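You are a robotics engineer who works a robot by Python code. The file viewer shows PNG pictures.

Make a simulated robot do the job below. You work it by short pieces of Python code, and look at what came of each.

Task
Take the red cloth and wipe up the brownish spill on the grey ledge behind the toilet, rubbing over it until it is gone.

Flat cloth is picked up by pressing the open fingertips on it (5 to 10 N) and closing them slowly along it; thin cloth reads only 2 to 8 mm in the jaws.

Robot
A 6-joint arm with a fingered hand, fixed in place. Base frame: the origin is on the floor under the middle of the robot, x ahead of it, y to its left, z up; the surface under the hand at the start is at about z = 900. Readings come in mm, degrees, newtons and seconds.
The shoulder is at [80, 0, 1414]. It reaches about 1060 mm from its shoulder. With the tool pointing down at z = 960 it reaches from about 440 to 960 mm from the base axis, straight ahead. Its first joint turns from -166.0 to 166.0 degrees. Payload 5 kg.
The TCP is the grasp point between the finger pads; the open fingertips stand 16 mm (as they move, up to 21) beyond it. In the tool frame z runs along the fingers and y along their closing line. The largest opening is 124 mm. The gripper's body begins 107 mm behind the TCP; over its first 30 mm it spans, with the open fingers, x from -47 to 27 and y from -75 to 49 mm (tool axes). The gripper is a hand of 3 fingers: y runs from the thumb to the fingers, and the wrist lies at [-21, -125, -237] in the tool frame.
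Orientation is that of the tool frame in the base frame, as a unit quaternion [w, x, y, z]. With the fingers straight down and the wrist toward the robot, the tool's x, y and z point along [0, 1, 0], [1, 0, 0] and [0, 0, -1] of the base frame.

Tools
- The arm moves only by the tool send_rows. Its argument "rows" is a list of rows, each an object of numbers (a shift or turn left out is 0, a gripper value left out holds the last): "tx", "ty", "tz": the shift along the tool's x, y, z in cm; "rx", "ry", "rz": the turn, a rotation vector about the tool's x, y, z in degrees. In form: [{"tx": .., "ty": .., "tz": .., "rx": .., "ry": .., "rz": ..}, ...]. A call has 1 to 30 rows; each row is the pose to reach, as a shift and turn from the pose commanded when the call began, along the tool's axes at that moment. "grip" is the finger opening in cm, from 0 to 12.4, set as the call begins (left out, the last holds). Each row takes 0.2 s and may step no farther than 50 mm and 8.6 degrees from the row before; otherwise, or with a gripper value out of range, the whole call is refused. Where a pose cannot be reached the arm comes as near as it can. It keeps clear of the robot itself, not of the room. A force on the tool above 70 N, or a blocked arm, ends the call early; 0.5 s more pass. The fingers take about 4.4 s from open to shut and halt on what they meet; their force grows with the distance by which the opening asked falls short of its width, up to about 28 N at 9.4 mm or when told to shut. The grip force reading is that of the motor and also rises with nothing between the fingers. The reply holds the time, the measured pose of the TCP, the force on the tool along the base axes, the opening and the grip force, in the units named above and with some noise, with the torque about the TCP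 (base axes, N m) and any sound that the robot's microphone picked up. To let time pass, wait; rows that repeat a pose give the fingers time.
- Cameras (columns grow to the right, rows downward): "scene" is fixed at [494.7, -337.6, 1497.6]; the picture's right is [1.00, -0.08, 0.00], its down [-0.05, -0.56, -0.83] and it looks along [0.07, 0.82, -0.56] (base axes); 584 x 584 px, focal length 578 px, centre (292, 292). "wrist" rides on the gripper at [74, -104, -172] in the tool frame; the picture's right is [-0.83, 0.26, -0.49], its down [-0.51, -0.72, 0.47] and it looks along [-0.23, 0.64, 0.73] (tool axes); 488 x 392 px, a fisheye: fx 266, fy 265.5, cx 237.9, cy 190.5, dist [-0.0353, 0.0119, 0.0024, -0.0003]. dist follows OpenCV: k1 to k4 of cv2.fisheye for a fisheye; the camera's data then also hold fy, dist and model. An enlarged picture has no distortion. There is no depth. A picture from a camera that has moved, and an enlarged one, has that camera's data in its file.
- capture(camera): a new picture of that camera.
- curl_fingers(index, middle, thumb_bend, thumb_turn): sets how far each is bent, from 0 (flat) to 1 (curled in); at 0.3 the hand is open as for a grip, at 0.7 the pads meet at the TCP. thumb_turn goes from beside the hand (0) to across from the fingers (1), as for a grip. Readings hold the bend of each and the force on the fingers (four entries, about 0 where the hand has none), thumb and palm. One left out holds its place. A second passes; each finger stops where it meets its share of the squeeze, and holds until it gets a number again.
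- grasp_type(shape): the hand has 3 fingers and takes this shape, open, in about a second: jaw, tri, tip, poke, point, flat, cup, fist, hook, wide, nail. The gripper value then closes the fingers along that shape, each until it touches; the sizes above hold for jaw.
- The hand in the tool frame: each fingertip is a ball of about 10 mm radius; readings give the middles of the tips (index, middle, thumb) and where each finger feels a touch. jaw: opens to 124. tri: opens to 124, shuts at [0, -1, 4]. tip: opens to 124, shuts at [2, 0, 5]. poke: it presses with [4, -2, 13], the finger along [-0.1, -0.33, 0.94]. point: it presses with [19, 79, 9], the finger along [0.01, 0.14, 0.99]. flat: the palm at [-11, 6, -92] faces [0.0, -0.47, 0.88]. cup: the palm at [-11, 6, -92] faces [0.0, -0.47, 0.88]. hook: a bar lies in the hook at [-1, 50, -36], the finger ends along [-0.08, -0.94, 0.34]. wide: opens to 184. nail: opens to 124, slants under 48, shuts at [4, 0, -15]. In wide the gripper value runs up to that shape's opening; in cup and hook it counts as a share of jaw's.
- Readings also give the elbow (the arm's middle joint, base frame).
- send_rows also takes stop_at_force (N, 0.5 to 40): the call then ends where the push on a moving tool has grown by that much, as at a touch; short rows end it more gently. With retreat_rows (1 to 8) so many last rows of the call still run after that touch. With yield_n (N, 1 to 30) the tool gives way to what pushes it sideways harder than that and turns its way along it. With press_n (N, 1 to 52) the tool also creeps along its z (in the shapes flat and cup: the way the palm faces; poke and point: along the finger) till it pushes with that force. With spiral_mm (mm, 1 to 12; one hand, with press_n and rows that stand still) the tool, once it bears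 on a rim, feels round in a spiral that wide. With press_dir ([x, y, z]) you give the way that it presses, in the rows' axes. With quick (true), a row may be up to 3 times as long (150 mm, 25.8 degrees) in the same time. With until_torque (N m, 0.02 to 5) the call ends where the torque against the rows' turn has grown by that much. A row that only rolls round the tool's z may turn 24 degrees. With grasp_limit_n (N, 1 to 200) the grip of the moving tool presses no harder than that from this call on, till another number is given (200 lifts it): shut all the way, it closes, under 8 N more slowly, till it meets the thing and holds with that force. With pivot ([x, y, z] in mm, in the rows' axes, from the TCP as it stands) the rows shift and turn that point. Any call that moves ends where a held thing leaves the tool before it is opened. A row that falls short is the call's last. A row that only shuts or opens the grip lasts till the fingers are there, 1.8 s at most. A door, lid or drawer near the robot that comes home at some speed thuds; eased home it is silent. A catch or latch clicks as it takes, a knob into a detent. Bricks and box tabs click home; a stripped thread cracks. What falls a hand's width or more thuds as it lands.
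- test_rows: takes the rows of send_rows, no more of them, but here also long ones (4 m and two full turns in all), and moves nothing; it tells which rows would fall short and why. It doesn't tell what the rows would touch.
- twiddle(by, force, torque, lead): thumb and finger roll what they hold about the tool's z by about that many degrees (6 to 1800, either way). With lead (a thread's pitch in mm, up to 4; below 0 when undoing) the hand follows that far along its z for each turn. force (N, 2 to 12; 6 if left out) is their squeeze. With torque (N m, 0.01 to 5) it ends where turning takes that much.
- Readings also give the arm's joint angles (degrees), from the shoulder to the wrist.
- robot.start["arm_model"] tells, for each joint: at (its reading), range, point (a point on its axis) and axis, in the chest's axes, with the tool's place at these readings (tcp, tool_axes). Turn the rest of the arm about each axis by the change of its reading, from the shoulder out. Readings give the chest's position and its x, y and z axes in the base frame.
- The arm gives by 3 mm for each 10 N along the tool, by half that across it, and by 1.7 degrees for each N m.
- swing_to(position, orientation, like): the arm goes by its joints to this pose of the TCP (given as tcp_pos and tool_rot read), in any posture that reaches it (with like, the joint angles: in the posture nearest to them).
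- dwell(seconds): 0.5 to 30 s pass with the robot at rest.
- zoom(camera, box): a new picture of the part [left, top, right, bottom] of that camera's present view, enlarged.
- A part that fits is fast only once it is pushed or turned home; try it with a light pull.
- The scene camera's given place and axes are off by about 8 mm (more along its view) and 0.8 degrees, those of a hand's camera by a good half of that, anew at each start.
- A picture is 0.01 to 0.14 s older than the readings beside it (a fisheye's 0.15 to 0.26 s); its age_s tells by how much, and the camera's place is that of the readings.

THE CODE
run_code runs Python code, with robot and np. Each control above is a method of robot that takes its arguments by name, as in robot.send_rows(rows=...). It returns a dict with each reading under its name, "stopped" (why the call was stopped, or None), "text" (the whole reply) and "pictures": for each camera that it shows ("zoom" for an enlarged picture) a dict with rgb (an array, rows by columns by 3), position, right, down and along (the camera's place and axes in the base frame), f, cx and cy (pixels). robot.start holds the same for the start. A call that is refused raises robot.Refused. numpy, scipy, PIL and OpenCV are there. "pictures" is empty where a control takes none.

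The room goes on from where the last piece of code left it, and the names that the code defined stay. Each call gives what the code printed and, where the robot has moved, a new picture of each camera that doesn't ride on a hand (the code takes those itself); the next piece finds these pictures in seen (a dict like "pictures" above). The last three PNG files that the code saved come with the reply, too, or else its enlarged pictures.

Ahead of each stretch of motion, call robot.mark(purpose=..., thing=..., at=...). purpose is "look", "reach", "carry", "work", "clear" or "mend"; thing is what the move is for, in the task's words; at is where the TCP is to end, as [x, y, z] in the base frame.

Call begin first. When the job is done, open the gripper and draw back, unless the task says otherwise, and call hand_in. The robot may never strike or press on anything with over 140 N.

Request:
begin()

```text
The code runs in /workdir/runs/start0.
time: 0.0
tcp_pos: [699.2, 331.1, 1132.6]
tool_rot: [0.0, 0.707, 0.707, 0.0]
force: [0.4, 0.1, 0.5]
torque: [0.04, 0.0, 0.02]
gripper_width: 123.8
grasp_force: 0.0
shape: jaw
bend: [0.3, 0.3, 0.3, 0.97]
finger forces: [0.0, 0.0, 0.1, 0.0, 0.0, 0.0]
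fingertips: [[8.9, 71.0, 3.4], [-16.9, 71.8, 4.8], [0.4, -71.9, 1.8]]
joint angles: [-32.0, 41.4, 0.0, 95.5, -19.2, -103.6, 21.9]
elbow: [337.5, 160.0, 1125.9]
chest position: [0.2, 0.4, 1413.4]
chest axes: [[1.0, 0.0, 0.0], [0.0, 1.0, 0.0], [0.0, 0.0, 1.0]]
at 0 s; pictures: scene
```

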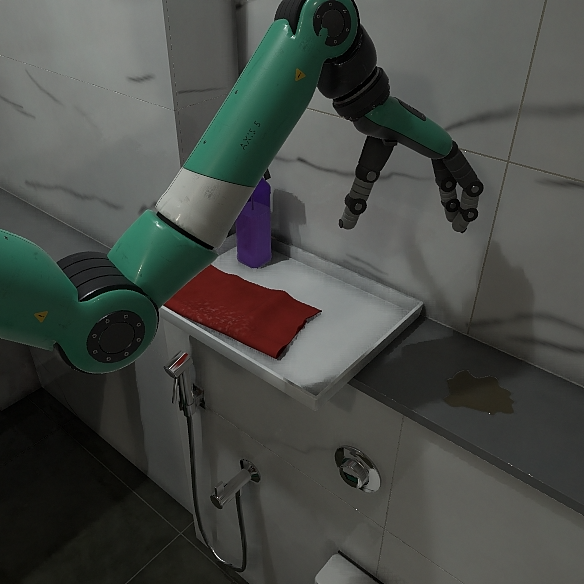

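```python
from PIL import Image
import cv2
print(robot.start.keys())
print(robot.start['arm_model'])
s=robot.start['pictures']['scene']
print({k:v for k,v in s.items() if k!='rgb'})
w=robot.capture(camera='wrist')
print(w['text'])
w0=w['pictures']['wrist']
print({k:v for k,v in w0.items() if k!='rgb'})
Image.fromarray(w0['rgb']).resize((976,784),Image.LANCZOS).save('w0.png')
z=robot.zoom(camera='scene',box=[140,170,440,470]); z1=z['pictures']['zoom']
Image.fromarray(z1['rgb']).save('z1.png')
z=robot.zoom(camera='scene',box=[384,290,584,490]); z2=z['pictures']['zoom']
Image.fromarray(z2['rgb']).save('z2.png')
print({k:v for k,v in z2.items() if k!='rgb'},z2['rgb'].shape)
```

```text
dict_keys(['stopped', 'text', 'time', 'tcp_pos', 'tool_rot', 'force', 'torque', 'gripper_width', 'grasp_force', 'shape', 'bend', 'finger forces', 'fingertips', 'joint angles', 'elbow', 'chest position', 'chest axes', 'pictures', 'arm_model'])
{'at': [-32.04, 41.36, 0.0, 95.53, -19.17, -103.56, 21.9], 'range': [[-164.0, 164.0], [-66.0, 124.0], [0.0, 0.0], [2.0, 147.0], [-164.0, 164.0], [-115.0, 55.0], [-172.0, 172.0]], 'point': [[80.0, -0.1, 106.9], [80.0, -0.1, 0.2], [149.7, 43.6, -93.3], [337.6, 161.2, -285.1], [430.3, 219.3, -226.2], [575.3, 310.0, -43.5], [617.4, 310.0, -99.4]], 'axis': [[0.0, 0.0, -1.0], [0.5306, -0.8476, 0.0], [0.0, 0.0, 0.0], [0.5306, -0.8476, 0.0], [0.5792, 0.3626, 0.7301], [0.2979, -0.9278, 0.2244], [0.6018, 0.0001, -0.7986]], 'slides': [False, False, False, False, False, False, False], 'tcp': [700.1, 331.4, -281.0], 'tool_axes': [[0.0001, 1.0, 0.0001], [1.0, -0.0001, 0.0], [0.0, 0.0001, -1.0]]}
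{'position': array([ 494.7, -337.6, 1497.6]), 'right': array([ 0.9966, -0.0824,  0.    ]), 'down': array([-0.0465, -0.5623, -0.8256]), 'along': array([ 0.0681,  0.8228, -0.5642]), 'f': 578.2, 'cx': 292.0, 'cy': 292.0, 'age_s': 0.054}
taken
{'position': array([ 595.4,  404.3, 1305.6]), 'right': array([ 0.2615, -0.8302,  0.4925]), 'down': array([-0.7215, -0.507 , -0.4716]), 'along': array([ 0.6411, -0.232 , -0.7315]), 'f': 266.0, 'cx': 237.9, 'cy': 190.5, 'fy': 265.5, 'dist': array([-0.0353,  0.0119,  0.0024, -0.0003]), 'model': 'fisheye', 'age_s': 0.241}
{'position': array([ 494.7, -337.6, 1497.6]), 'right': array([ 0.9966, -0.0824,  0.    ]), 'down': array([-0.0465, -0.5623, -0.8256]), 'along': array([ 0.0681,  0.8228, -0.5642]), 'f': 1688.4, 'cx': -268.6, 'cy': 5.8, 'age_s': 0.054} (584, 584, 3)
at 0 s; pictures: w0.png, z1.png, z2.png
```

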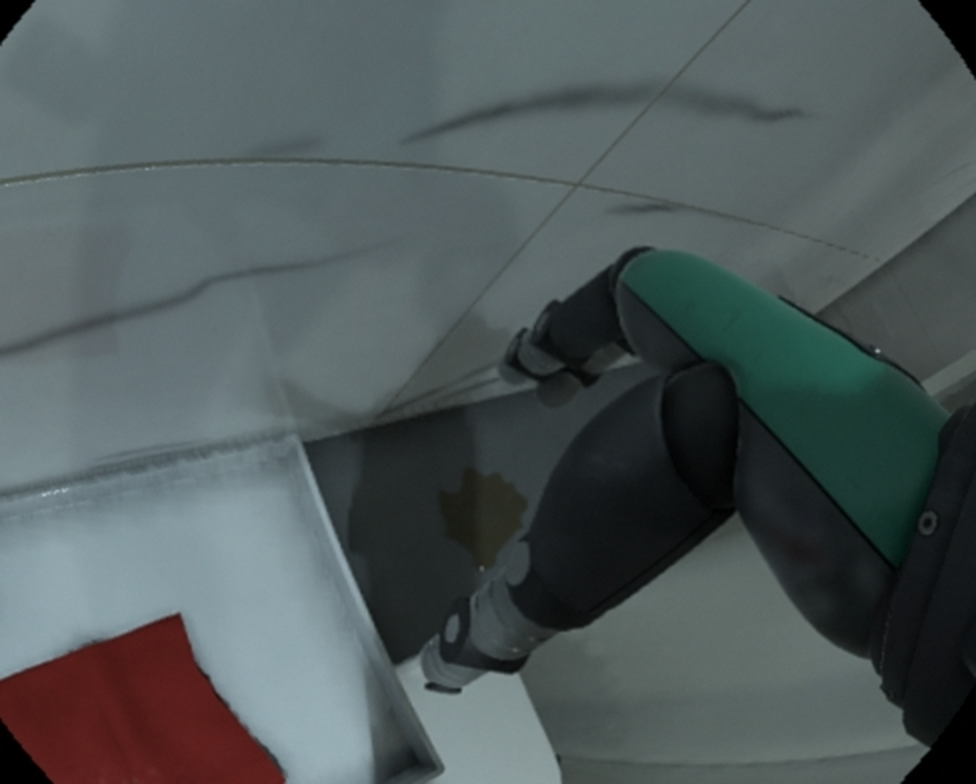

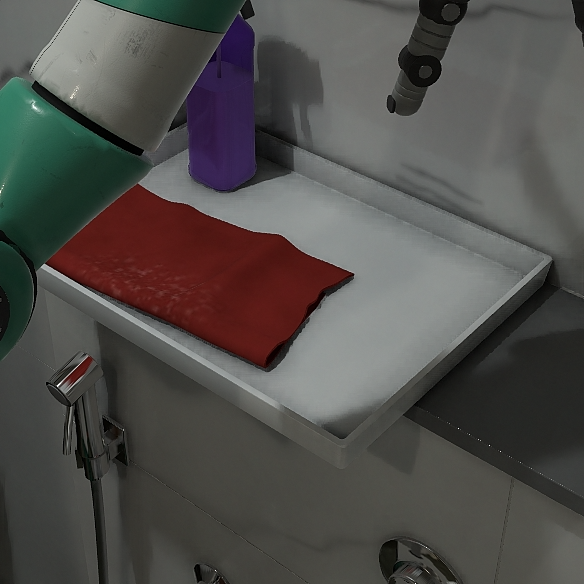

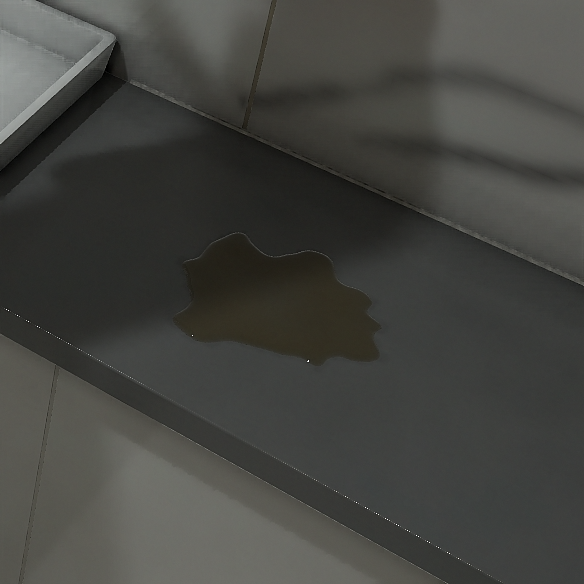

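```python
def ray(c,u,v):
    if c.get('model')=='fisheye':
        K=np.array([[c['f'],0,c['cx']],[0,c['fy'],c['cy']],[0,0,1]])
        p=cv2.fisheye.undistortPoints(np.array([[[u,v]]],float),K,np.array(c['dist'],float))[0,0]
    else:
        p=[(u-c['cx'])/c['f'],(v-c['cy'])/c['f']]
    d=p[0]*np.array(c['right'])+p[1]*np.array(c['down'])+np.array(c['along'])
    return np.array(c['position']),d/np.linalg.norm(d)
def onz(c,u,v,z):
    o,d=ray(c,u,v); return o+d*(z-o[2])/d[2]
def tri(*rs):
    A=np.zeros((3,3));b=np.zeros(3)
    for o,d in rs:
        M=np.eye(3)-np.outer(d,d);A+=M;b+=M@o
    p=np.linalg.solve(A,b)
    return p.round(1),[round(float(np.linalg.norm(np.cross(p-o,d))),1) for o,d in rs]
def proj(c,P):
    P=np.array(P,float)-c['position']
    q=np.array([P@c['right'],P@c['down'],P@c['along']])
    if c.get('model')=='fisheye':
        r=np.hypot(q[0],q[1]);th=np.arctan2(r,q[2]);k=c['dist']
        td=th*(1+k[0]*th**2+k[1]*th**4+k[2]*th**6+k[3]*th**8)
        return np.array([c['cx']+c['f']*td*q[0]/r,c['cy']+c['fy']*td*q[1]/r])
    return np.array([c['cx']+c['f']*q[0]/q[2],c['cy']+c['f']*q[1]/q[2]])
np.set_printoptions(suppress=True,precision=2)
print('cloth corner',tri(ray(z1,354,274),ray(w0,180/2,613/2)))
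print('tray back corner',tri(ray(z1,551,258),ray(w0,296/2,435/2)))
print('tray front corner',tri(ray(z1,343,444),ray(w0,441/2,769/2)))
print('grout bottom',tri(ray(z2,245,129),ray(w0,380/2,417/2)))
print('grout cross',tri(ray(s,508,161),ray(w0,577/2,184/2)))
print('spill tip',tri(ray(z2,240,233),ray(w0,470/2,468/2)))
for z in (880,890,900):
  print(z)
  for n,c,uv in [('wall1',z2,(130,82)),('wall2',z2,(583,286)),('front1',z2,(5,309)),('front2',z2,(500,582)),('spill',z2,(280,300)),('sp',z2,(240,233)),('sp',z2,(174,320)),('sp',z2,(378,358)),('sp',z2,(325,255)),('cl',z1,(354,274)),('cl',z1,(267,367)),('cl',z1,(140,186)),('cl',z1,(47,265)),('bottle',z1,(222,190))]:
    print(n,onz(c,*uv,z))
z=robot.zoom(camera='scene',box=[150,220,340,410]); z3=z['pictures']['zoom']
Image.fromarray(z3['rgb']).resize((1168,1168),Image.LANCZOS).save('z3.png')
z=robot.zoom(camera='wrist',box=[0,200,280,392]); z4=z['pictures']['zoom']
Image.fromarray(z4['rgb']).save('z4.png');print(z4['rgb'].shape)
```

```text
cloth corner (array([611.3, 422.8, 936. ]), [4.4, 4.4])
tray back corner (array([769.3, 407.3, 953.9]), [0.5, 0.5])
tray front corner (array([577.7, 216. , 944. ]), [4.7, 4.7])
grout bottom (array([832.7, 353.5, 928.6]), [2.4, 2.4])
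grout cross (array([ 833.1,  357.6, 1205.6]), [7.1, 7.1])
spill tip (array([810.8, 268.5, 939.5]), [14.9, 14.9])
880
wall1 [804.06 461.25 880.  ]
wall2 [990.61 268.29 880.  ]
front1 [686.49 276.54 880.  ]
front2 [864.04  95.62 880.  ]
spill [829.48 271.27 880.  ]
sp [825.82 323.   880.  ]
sp [770.62 261.69 880.  ]
sp [863.76 227.61 880.  ]
sp [865.25 302.31 880.  ]
cl [618.05 498.77 880.  ]
cl [529.52 374.66 880.  ]
cl [415.15 671.28 880.  ]
cl [332.57 536.73 880.  ]
bottle [500.1  656.35 880.  ]
890
wall1 [799.06 448.31 890.  ]
wall2 [982.58 258.48 890.  ]
front1 [683.38 266.6  890.  ]
front2 [858.06  88.6  890.  ]
spill [824.06 261.41 890.  ]
sp [820.46 312.3  890.  ]
sp [766.15 251.99 890.  ]
sp [857.78 218.46 890.  ]
sp [859.25 291.95 890.  ]
cl [616.05 485.23 890.  ]
cl [528.95 363.13 890.  ]
cl [416.44 654.94 890.  ]
cl [335.19 522.57 890.  ]
bottle [500.02 640.26 890.  ]
900
wall1 [794.05 435.38 900.  ]
wall2 [974.55 248.67 900.  ]
front1 [680.28 256.65 900.  ]
front2 [852.08  81.59 900.  ]
spill [818.64 251.55 900.  ]
sp [815.09 301.61 900.  ]
sp [761.68 242.28 900.  ]
sp [851.81 209.3  900.  ]
sp [853.25 281.59 900.  ]
cl [614.06 471.69 900.  ]
cl [528.39 351.6  900.  ]
cl [417.73 638.61 900.  ]
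cl [337.82 508.41 900.  ]
bottle [499.93 624.16 900.  ]
(488, 488, 3)
at 0 s; pictures: z3.png, z4.png
```

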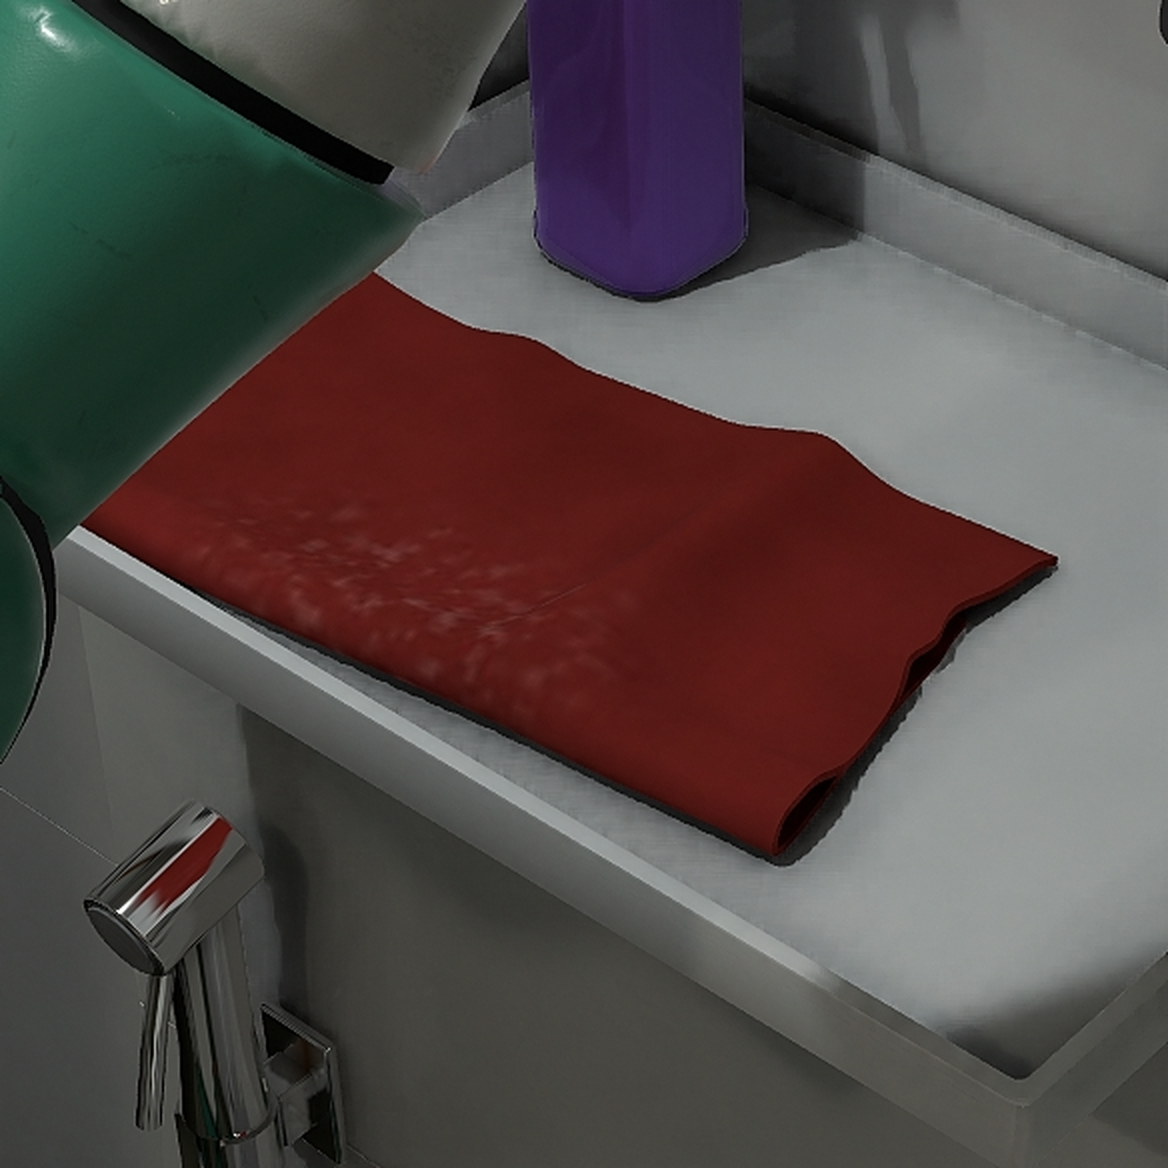

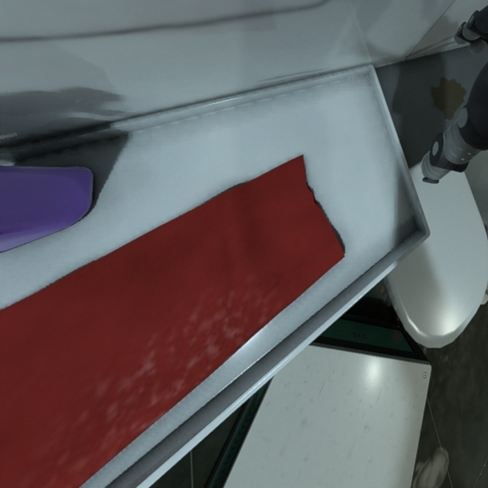

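```python
def Z(cam,box,name=None,sc=2):
    z=robot.zoom(camera=cam,box=box)['pictures']['zoom']
    if name:
        im=Image.fromarray(z['rgb']); im.resize((im.width*sc,im.height*sc),Image.LANCZOS).save(name)
    return z
Image.fromarray(z4['rgb']).resize((976,976),Image.LANCZOS).save('z4b.png')
print({k:v for k,v in z4.items() if k!='rgb'})
z5=Z('wrist',[120,180,332,392],'z5.png')
z6=Z('scene',[320,90,520,290],'z6.png')
from scipy.spatial.transform import Rotation as Rot
def Rq(q): return Rot.from_quat([q[1],q[2],q[3],q[0]]).as_matrix()
R0=Rq(robot.start['tool_rot']);p0=np.array(robot.start['tcp_pos'])
for t in robot.start['fingertips']:
    P=p0+R0@np.array(t); print(P,proj(z6,P)*2,proj(z5,P)*2,proj(w0,P)*2)
```

```text
{'position': array([ 595.4,  404.3, 1305.6]), 'right': array([ 0.26, -0.83,  0.49]), 'down': array([-0.72, -0.51, -0.47]), 'along': array([ 0.64, -0.23, -0.73]), 'f': 207.7, 'cx': 445.1, 'cy': 42.4, 'age_s': 0.241}
[ 770.2  340.  1129.2] [778.33 793.43] [592.87   1.54] [501.15 359.61]
[ 771.   314.2 1127.8] [816.39 852.21] [660.75  45.95] [542.34 386.68]
[ 627.3  331.5 1130.8] [175.68 829.06] [460.33 543.42] [425.94 657.98]
at 0 s; pictures: z4b.png, z5.png, z6.png
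```

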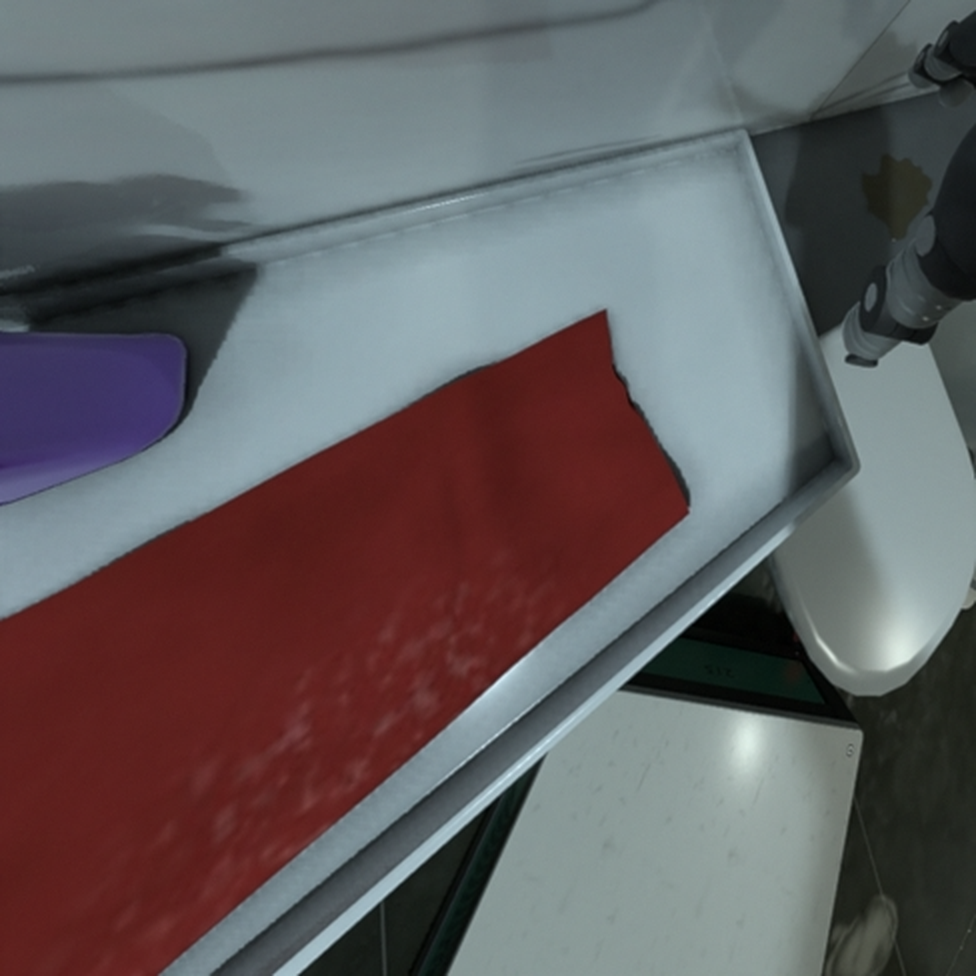

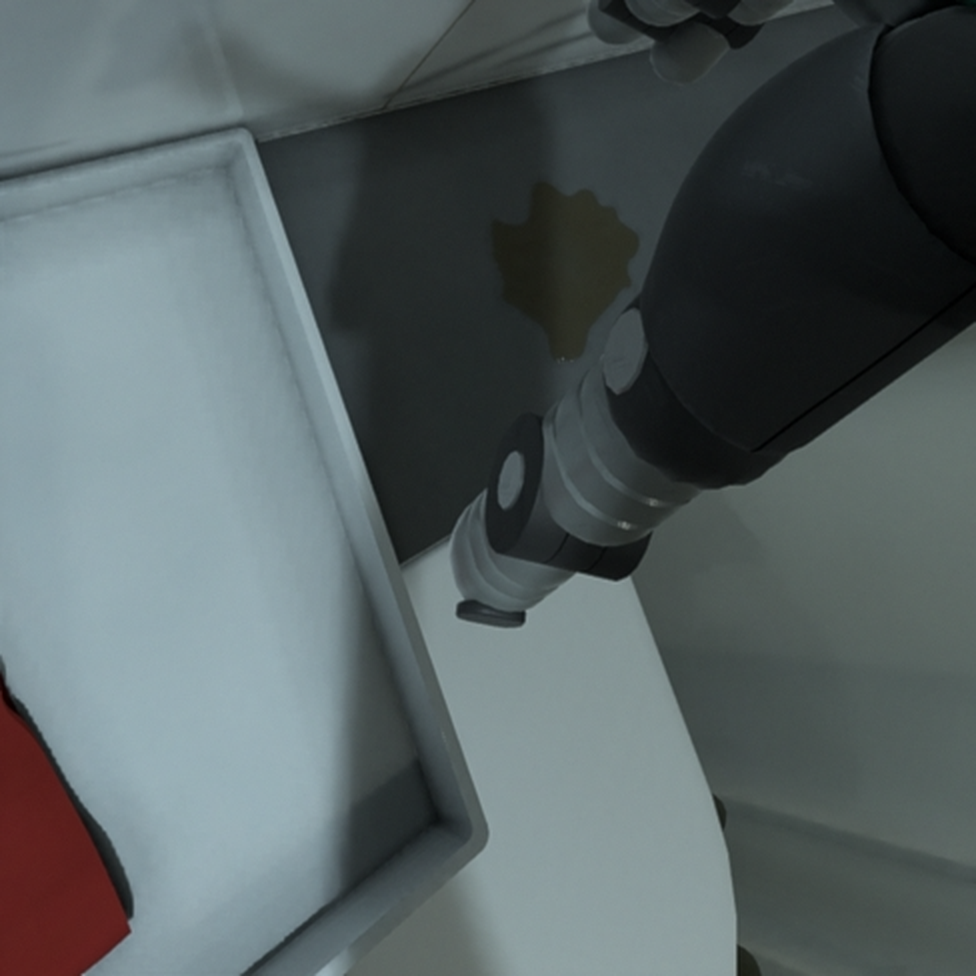

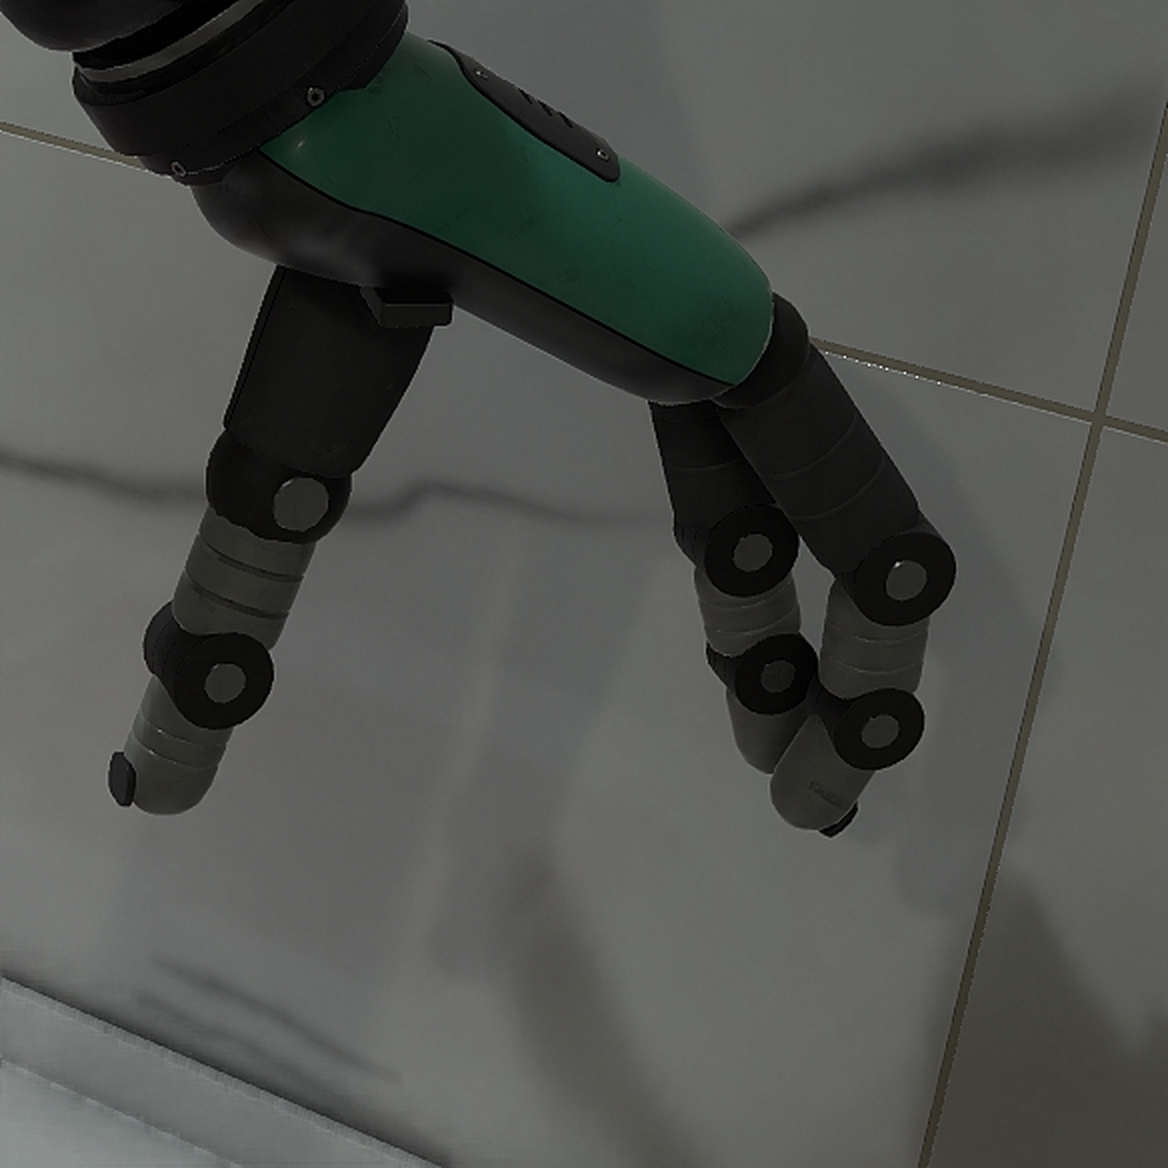

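```python
z7=Z('wrist',[220,140,320,240],'z7.png')
z8=Z('wrist',[170,270,270,370],'z8.png')
z9=Z('wrist',[0,292,100,392],'z9.png')
for t in robot.start['fingertips']:
    P=p0+R0@np.array(t); print(P,proj(z7,P)*2,proj(z8,P)*2)
```

```text
[ 770.2  340.  1129.2] [288.84 392.94] [ 731.86 -641.38]
[ 771.   314.2 1127.8] [481.38 518.93] [ 874.69 -547.92]
[ 627.3  331.5 1130.8] [ -87.12 1930.05] [452.98 498.86]
at 0 s; pictures: z7.png, z8.png, z9.png
```

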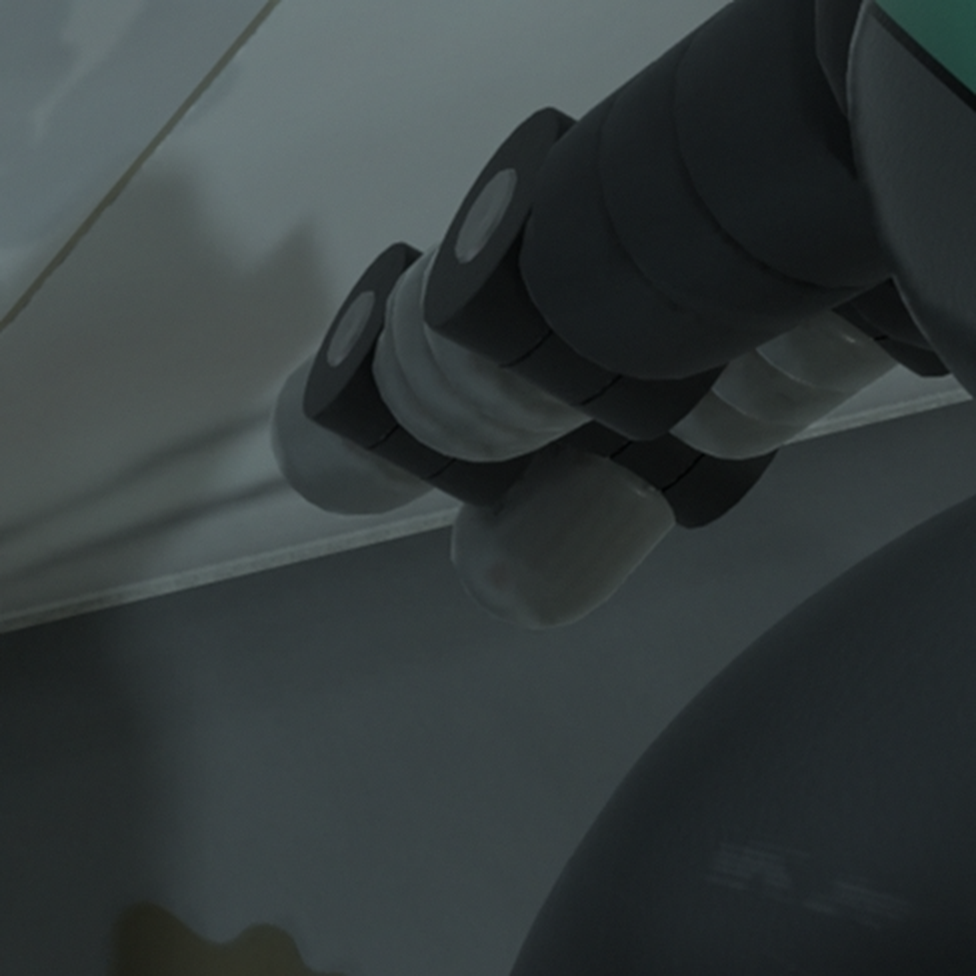

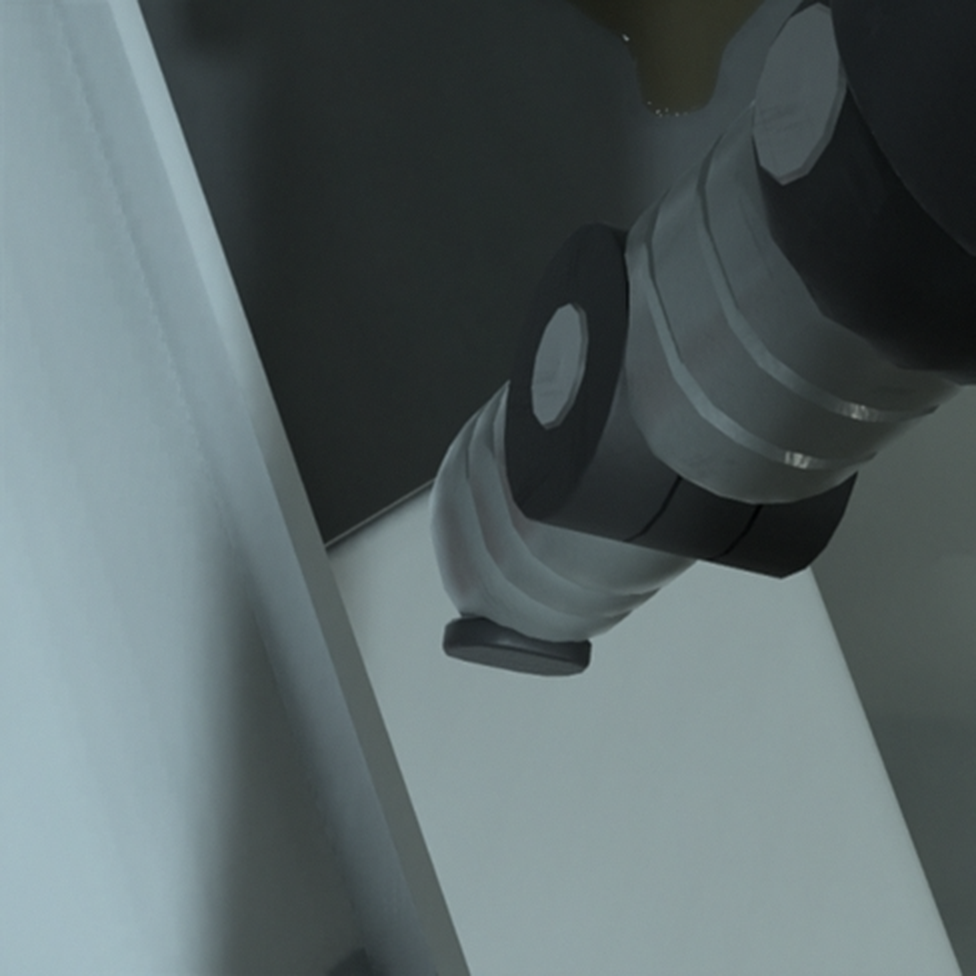

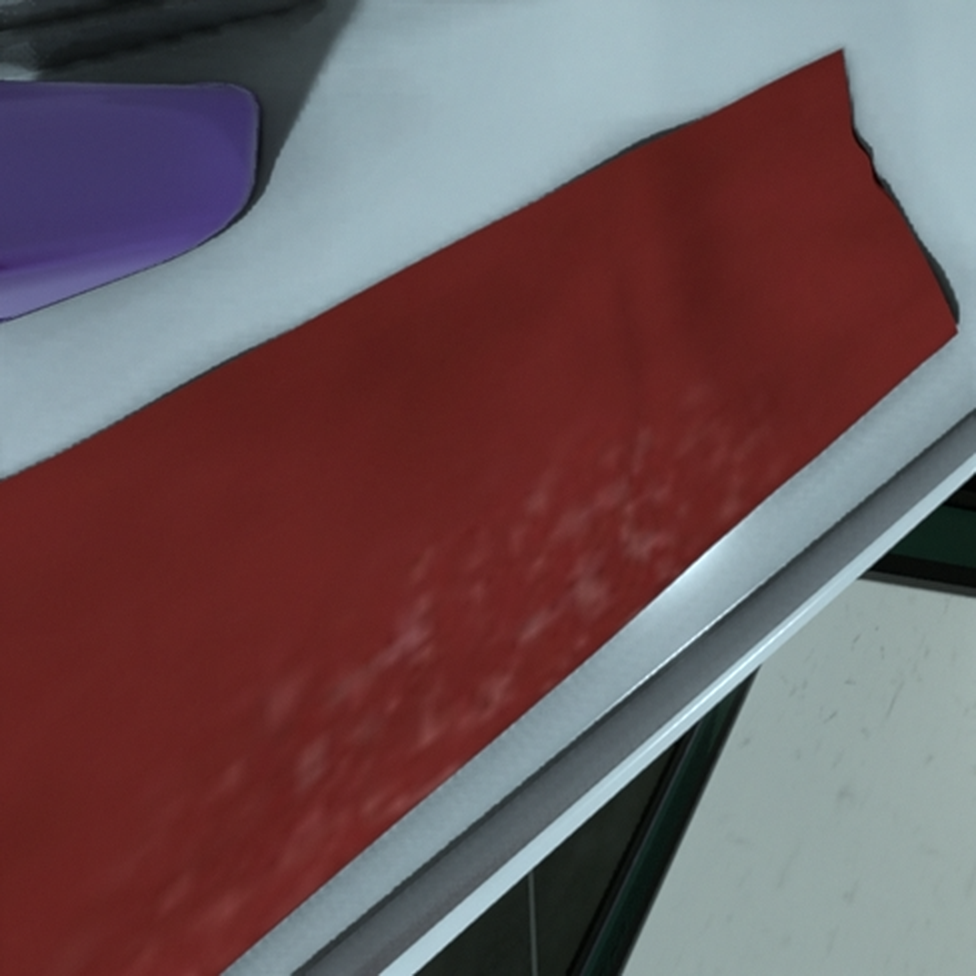

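```python
from scipy.optimize import least_squares
def corr(c,x):
    # x: shift (cam axes), rotvec deg (cam axes)
    M=np.array([c['right'],c['down'],c['along']]).T
    d=dict(c); d['position']=c['position']+M@x[:3]
    M2=M@Rot.from_rotvec(np.radians(x[3:6])).as_matrix()
    d['right'],d['down'],d['along']=M2.T
    return d
tips=[p0+R0@np.array(t) for t in robot.start['fingertips']]
known=[('s',z6,(768/2,735/2),tips[0]),('s',z6,(812/2,790/2),tips[1]),('s',z6,(168/2,773/2),tips[2]),
('w',z7,(360/2,428/2),tips[0]),('w',z7,(535/2,545/2),tips[1]),('w',z8,(540/2,530/2),tips[2])]
pairs={'clothc':[('s',z3,(1057/2,559/2)),('w',z4,(606/2,310/2))],
'clothf':[('s',z3,(779/2,838/2)),('w',z5,(130/2,931/2))],
'trayb':[('s',z2,(113,38)),('w',z5,(245/2,131/2))],
'trayf':[('s',z3,(1020/2,1080/2)),('w',z5,(470/2,838/2))],
'grb':[('s',z2,(245,129)),('w',z5,(385/2,108/2))],
'grx':[('s',z6,(1098/2,419/2)),('w',w0,(577/2,184/2))],
'sp1':[('s',z2,(240,233)),('w',z5,(494/2,223/2))],
'sp2':[('s',z2,(318,253)),('w',z5,(540/2,182/2))],
'sp3':[('s',z2,(181,330)),('w',z5,(566/2,360/2))],
'sp4':[('s',z2,(377,359)),('w',z5,(638/2,238/2))],
}
def fit():
    names=list(pairs)
    P0=[tri(*[ray(c,*uv) for k,c,uv in pairs[n]])[0] for n in names]
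    def res(x):
        cs={'s':x[:6],'w':x[6:12]}
        r=list(x[:6]/np.array([5,5,8,.5,.5,.5]))+list(x[6:12]/np.array([3,3,4,.3,.3,.3]))
        for k,c,uv,P in known:
            o,d=ray(corr(c,cs[k]),*uv); r+=list(np.cross(P-o,d)/1.5)
        for i,n in enumerate(names):
            P=x[12+3*i:15+3*i]
            for k,c,uv in pairs[n]:
                o,d=ray(corr(c,cs[k]),*uv); r+=list(np.cross(P-o,d)/1.5)
        return np.array(r)
    r=least_squares(res,np.r_[np.zeros(12),np.ravel(P0)],loss='soft_l1')
    print(r.cost,r.x[:12])
    for i,n in enumerate(names): print(n,r.x[12+3*i:15+3*i],tri(*[ray(corr(c,r.x[:6] if k=='s' else r.x[6:12]),*uv) for k,c,uv in pairs[n]])[1])
    return r.x[:6],r.x[6:12]
cS,cW=fit()
```

```text
6.611251961872857 [ 0.24  2.63  5.6  -0.82  0.27 -0.28 -6.07 -3.76 -3.36 -0.13 -0.23  0.08]
clothc [613.99 431.7  908.94] [0.3, 0.3]
clothf [531.06 318.45 913.52] [0.2, 0.2]
trayb [778.79 415.39 928.33] [0.1, 0.1]
trayf [577.81 219.02 927.52] [0.1, 0.1]
grb [840.86 359.81 903.25] [0.3, 0.3]
grx [ 841.58  362.04 1194.41] [0.7, 0.7]
sp1 [811.64 279.89 902.03] [0.0, 0.0]
sp2 [846.81 262.49 902.48] [0.9, 0.9]
sp3 [762.27 217.49 900.52] [0.5, 0.5]
sp4 [848.55 192.19 900.25] [0.0, 0.0]
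at 0 s; pictures: none, as the robot has not moved
```

```python
def projN(c,P):
    P=P-c['position']
    q=np.stack([P@c['right'],P@c['down'],P@c['along']],-1)
    if c.get('model')=='fisheye':
        r=np.hypot(q[...,0],q[...,1])+1e-9;th=np.arctan2(r,q[...,2]);k=c['dist']
        td=th*(1+k[0]*th**2+k[1]*th**4+k[2]*th**6+k[3]*th**8)
        return c['cx']+c['f']*td*q[...,0]/r,c['cy']+c['fy']*td*q[...,1]/r
    zz=np.where(q[...,2]>1,q[...,2],1e-6)
    return c['cx']+c['f']*q[...,0]/zz,c['cy']+c['f']*q[...,1]/zz
Z2=corr(z2,cS)
a=onz(Z2,130,82,901);b=onz(Z2,583,286,901);c_=onz(Z2,5,309,901);d_=onz(Z2,500,582,901)
print(a,b,c_,d_,np.degrees(np.arctan2(*(b-a)[1::-1])),np.degrees(np.arctan2(*(d_-c_)[1::-1])))
U=(b-a)/np.linalg.norm(b-a)+(d_-c_)/np.linalg.norm(d_-c_);U/=np.linalg.norm(U)
V=np.array([-U[1],U[0],0]);W=np.array([0,0,1.])
print(U,V)
def uv(P): return np.array([np.dot(P,U),np.dot(P,V),P[2]])
def B(u,v,z): return u*U+v*V+z*W
print([uv(p) for p in (a,b,c_,d_)],uv(p0))
def top(c,z,name,ur=(-250,650),vr=(500,900),k=1.3):
    uu,vv=np.meshgrid(np.arange(ur[0],ur[1],1/k),np.arange(vr[1],vr[0],-1/k))
    P=uu[...,None]*U+vv[...,None]*V+z*W
    x,y=projN(c,P)
    im=cv2.remap(c['rgb'],x.astype('f4'),y.astype('f4'),cv2.INTER_CUBIC)
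    im=(255*(im/255.)**0.7).astype('u1')
    for u in range(int(np.ceil(ur[0]/50))*50,ur[1],50):
        for v in range(int(np.ceil(vr[0]/50))*50,vr[1]+1,50):
            cv2.drawMarker(im,(int((u-ur[0])*k),int((vr[1]-v)*k)),(255,255,0),cv2.MARKER_CROSS,6)
            cv2.putText(im,str(v),(0,int((vr[1]-v)*k)),0,.4,(0,255,255))
        cv2.putText(im,str(u),(int((u-ur[0])*k),12),0,.4,(0,255,255))
    if name: Image.fromarray(im).save(name)
    return im
top(corr(s,cS),903,'t1.png');top(corr(z4,cW),908,'t2.png');top(Z2,901,'t3.png',(250,550),(630,880),3)
```

```text
[790.72 409.06 901.  ] [969.16 230.59 901.  ] [680.36 237.1  901.  ] [850.04  68.27 901.  ] -45.00503070721512 -44.85703679895295
[ 0.71 -0.71  0.  ] [0.71 0.71 0.  ]
[array([270.89, 848.05, 901.  ]), array([523.26, 847.72, 901.  ]), array([314.21, 648.37, 901.  ]), array([553.58, 648.68, 901.  ])] [ 261.16  728.22 1132.6 ]
at 0 s; pictures: t1.png, t2.png, t3.png
```

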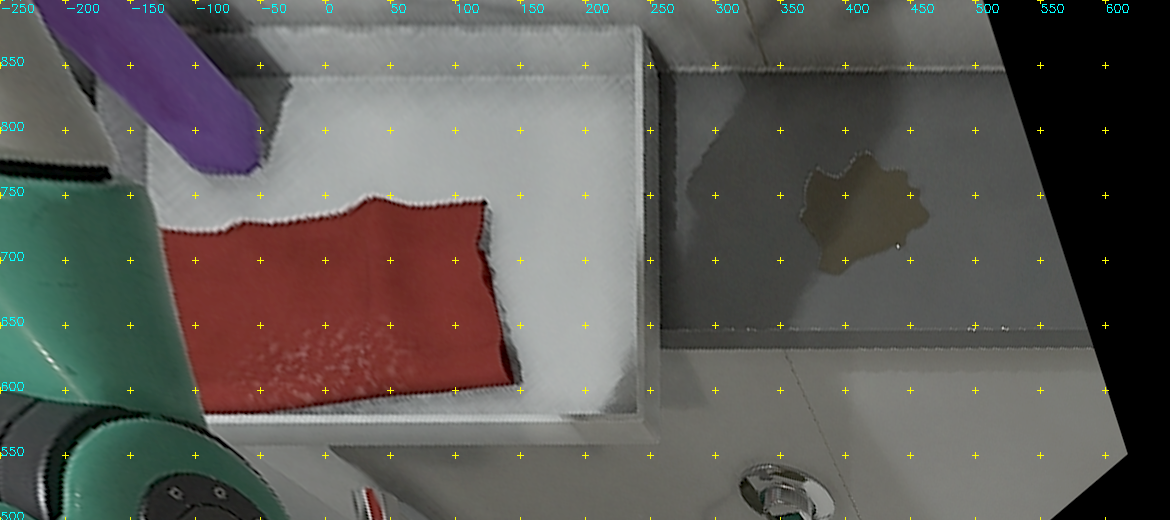

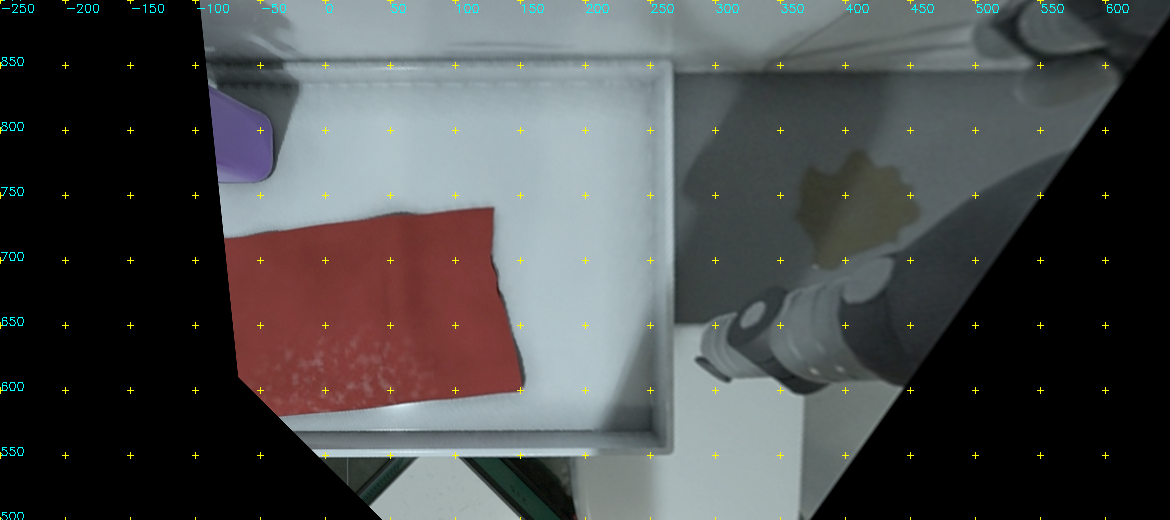

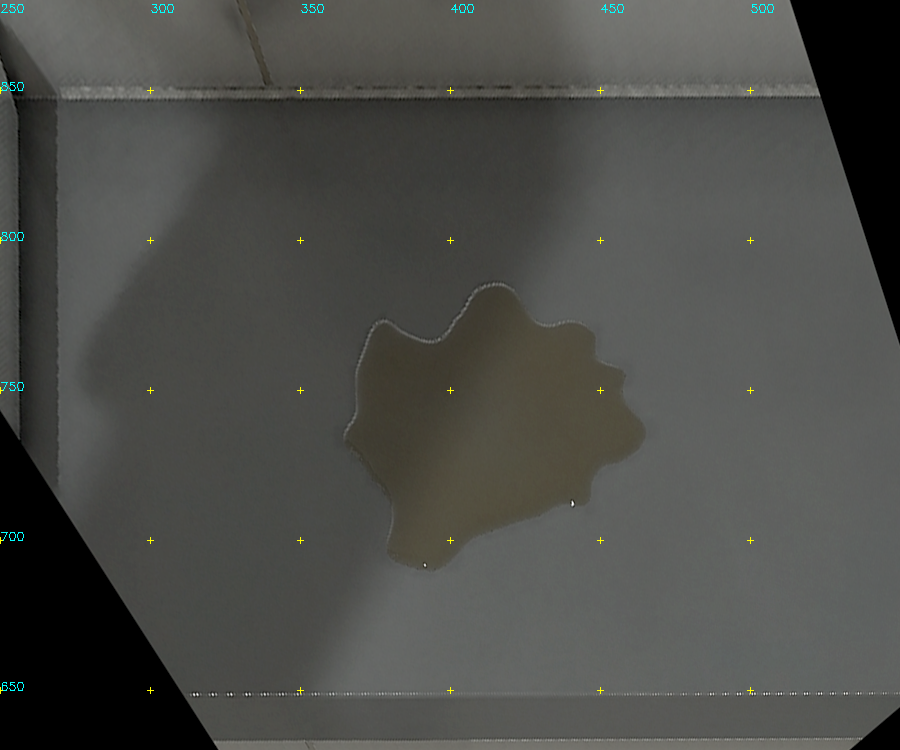

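```python
za=Z('scene',[200,120,350,270],'za.png')
try:
    zb=Z('wrist',[0,150,240,392],'zb.png')
except Exception as e: print(e)
S=corr(s,cS)
for zz in (905,1000,1050,1100,1150): print(zz,proj(corr(za,cS),B(-70,790,zz))*2)
def Rtool(a,tilt=0):
    a=np.radians(a); y=np.cos(a)*U+np.sin(a)*V; z=-W; x=np.cross(y,z)
    return np.array([x,y,z]).T@Rot.from_rotvec([np.radians(tilt),0,0]).as_matrix()
cmdP=np.array([700.,331.3,1132.6]);cmdR=np.array([[0,1,0],[1,0,0],[0,0,-1.]]).T
def mkrows(poses,P=None,R=None):
    P=cmdP if P is None else P; R=cmdR if R is None else R
    rows=[]
    for p,r in poses:
        t=R.T@(p-P)/10; rv=np.degrees(Rot.from_matrix(R.T@r).as_rotvec())
        rows.append(dict(zip(['tx','ty','tz','rx','ry','rz'],[float(round(x,3)) for x in (*t,*rv)])))
    return rows
for a_ in (15,25,45):
    R=Rtool(a_)
    print(a_,robot.test_rows(rows=mkrows([(B(*p),R) for p in [(15,665,960),(15,665,915),(15,665,1080),(412,735,1080),(500,700,915),(500,780,915),(340,780,915),(340,690,915)]]))['text'])
```

```text
905 [ 433.6  1086.21]
1000 [421.6  740.86]
1050 [414.77 544.27]
1100 [407.55 336.3 ]
1150 [399.9  115.94]
15 would fall short: row 3, 4, 6 (row 3: joint 5 at its end (1 is at the shoulder); short by 80.0 mm and 0.0 degrees; another posture of the arm reaches the last pose)
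fingertips at the last pose, as now bent (base frame): [[794.0, 221.0, 911.0], [783.0, 199.0, 910.0], [666.0, 284.0, 913.0]]
25 would fall short: row 3, 4 (row 3: joint 5 at its end (1 is at the shoulder); short by 36.0 mm and 0.0 degrees; another posture of the arm reaches the last pose)
fingertips at the last pose, as now bent (base frame): [[798.0, 233.0, 911.0], [790.0, 209.0, 910.0], [660.0, 273.0, 913.0]]
45 every row is in reach
fingertips at the last pose, as now bent (base frame): [[799.0, 258.0, 911.0], [800.0, 233.0, 910.0], [656.0, 248.0, 913.0]]
at 0 s; pictures: scene, za.png, zb.png
```

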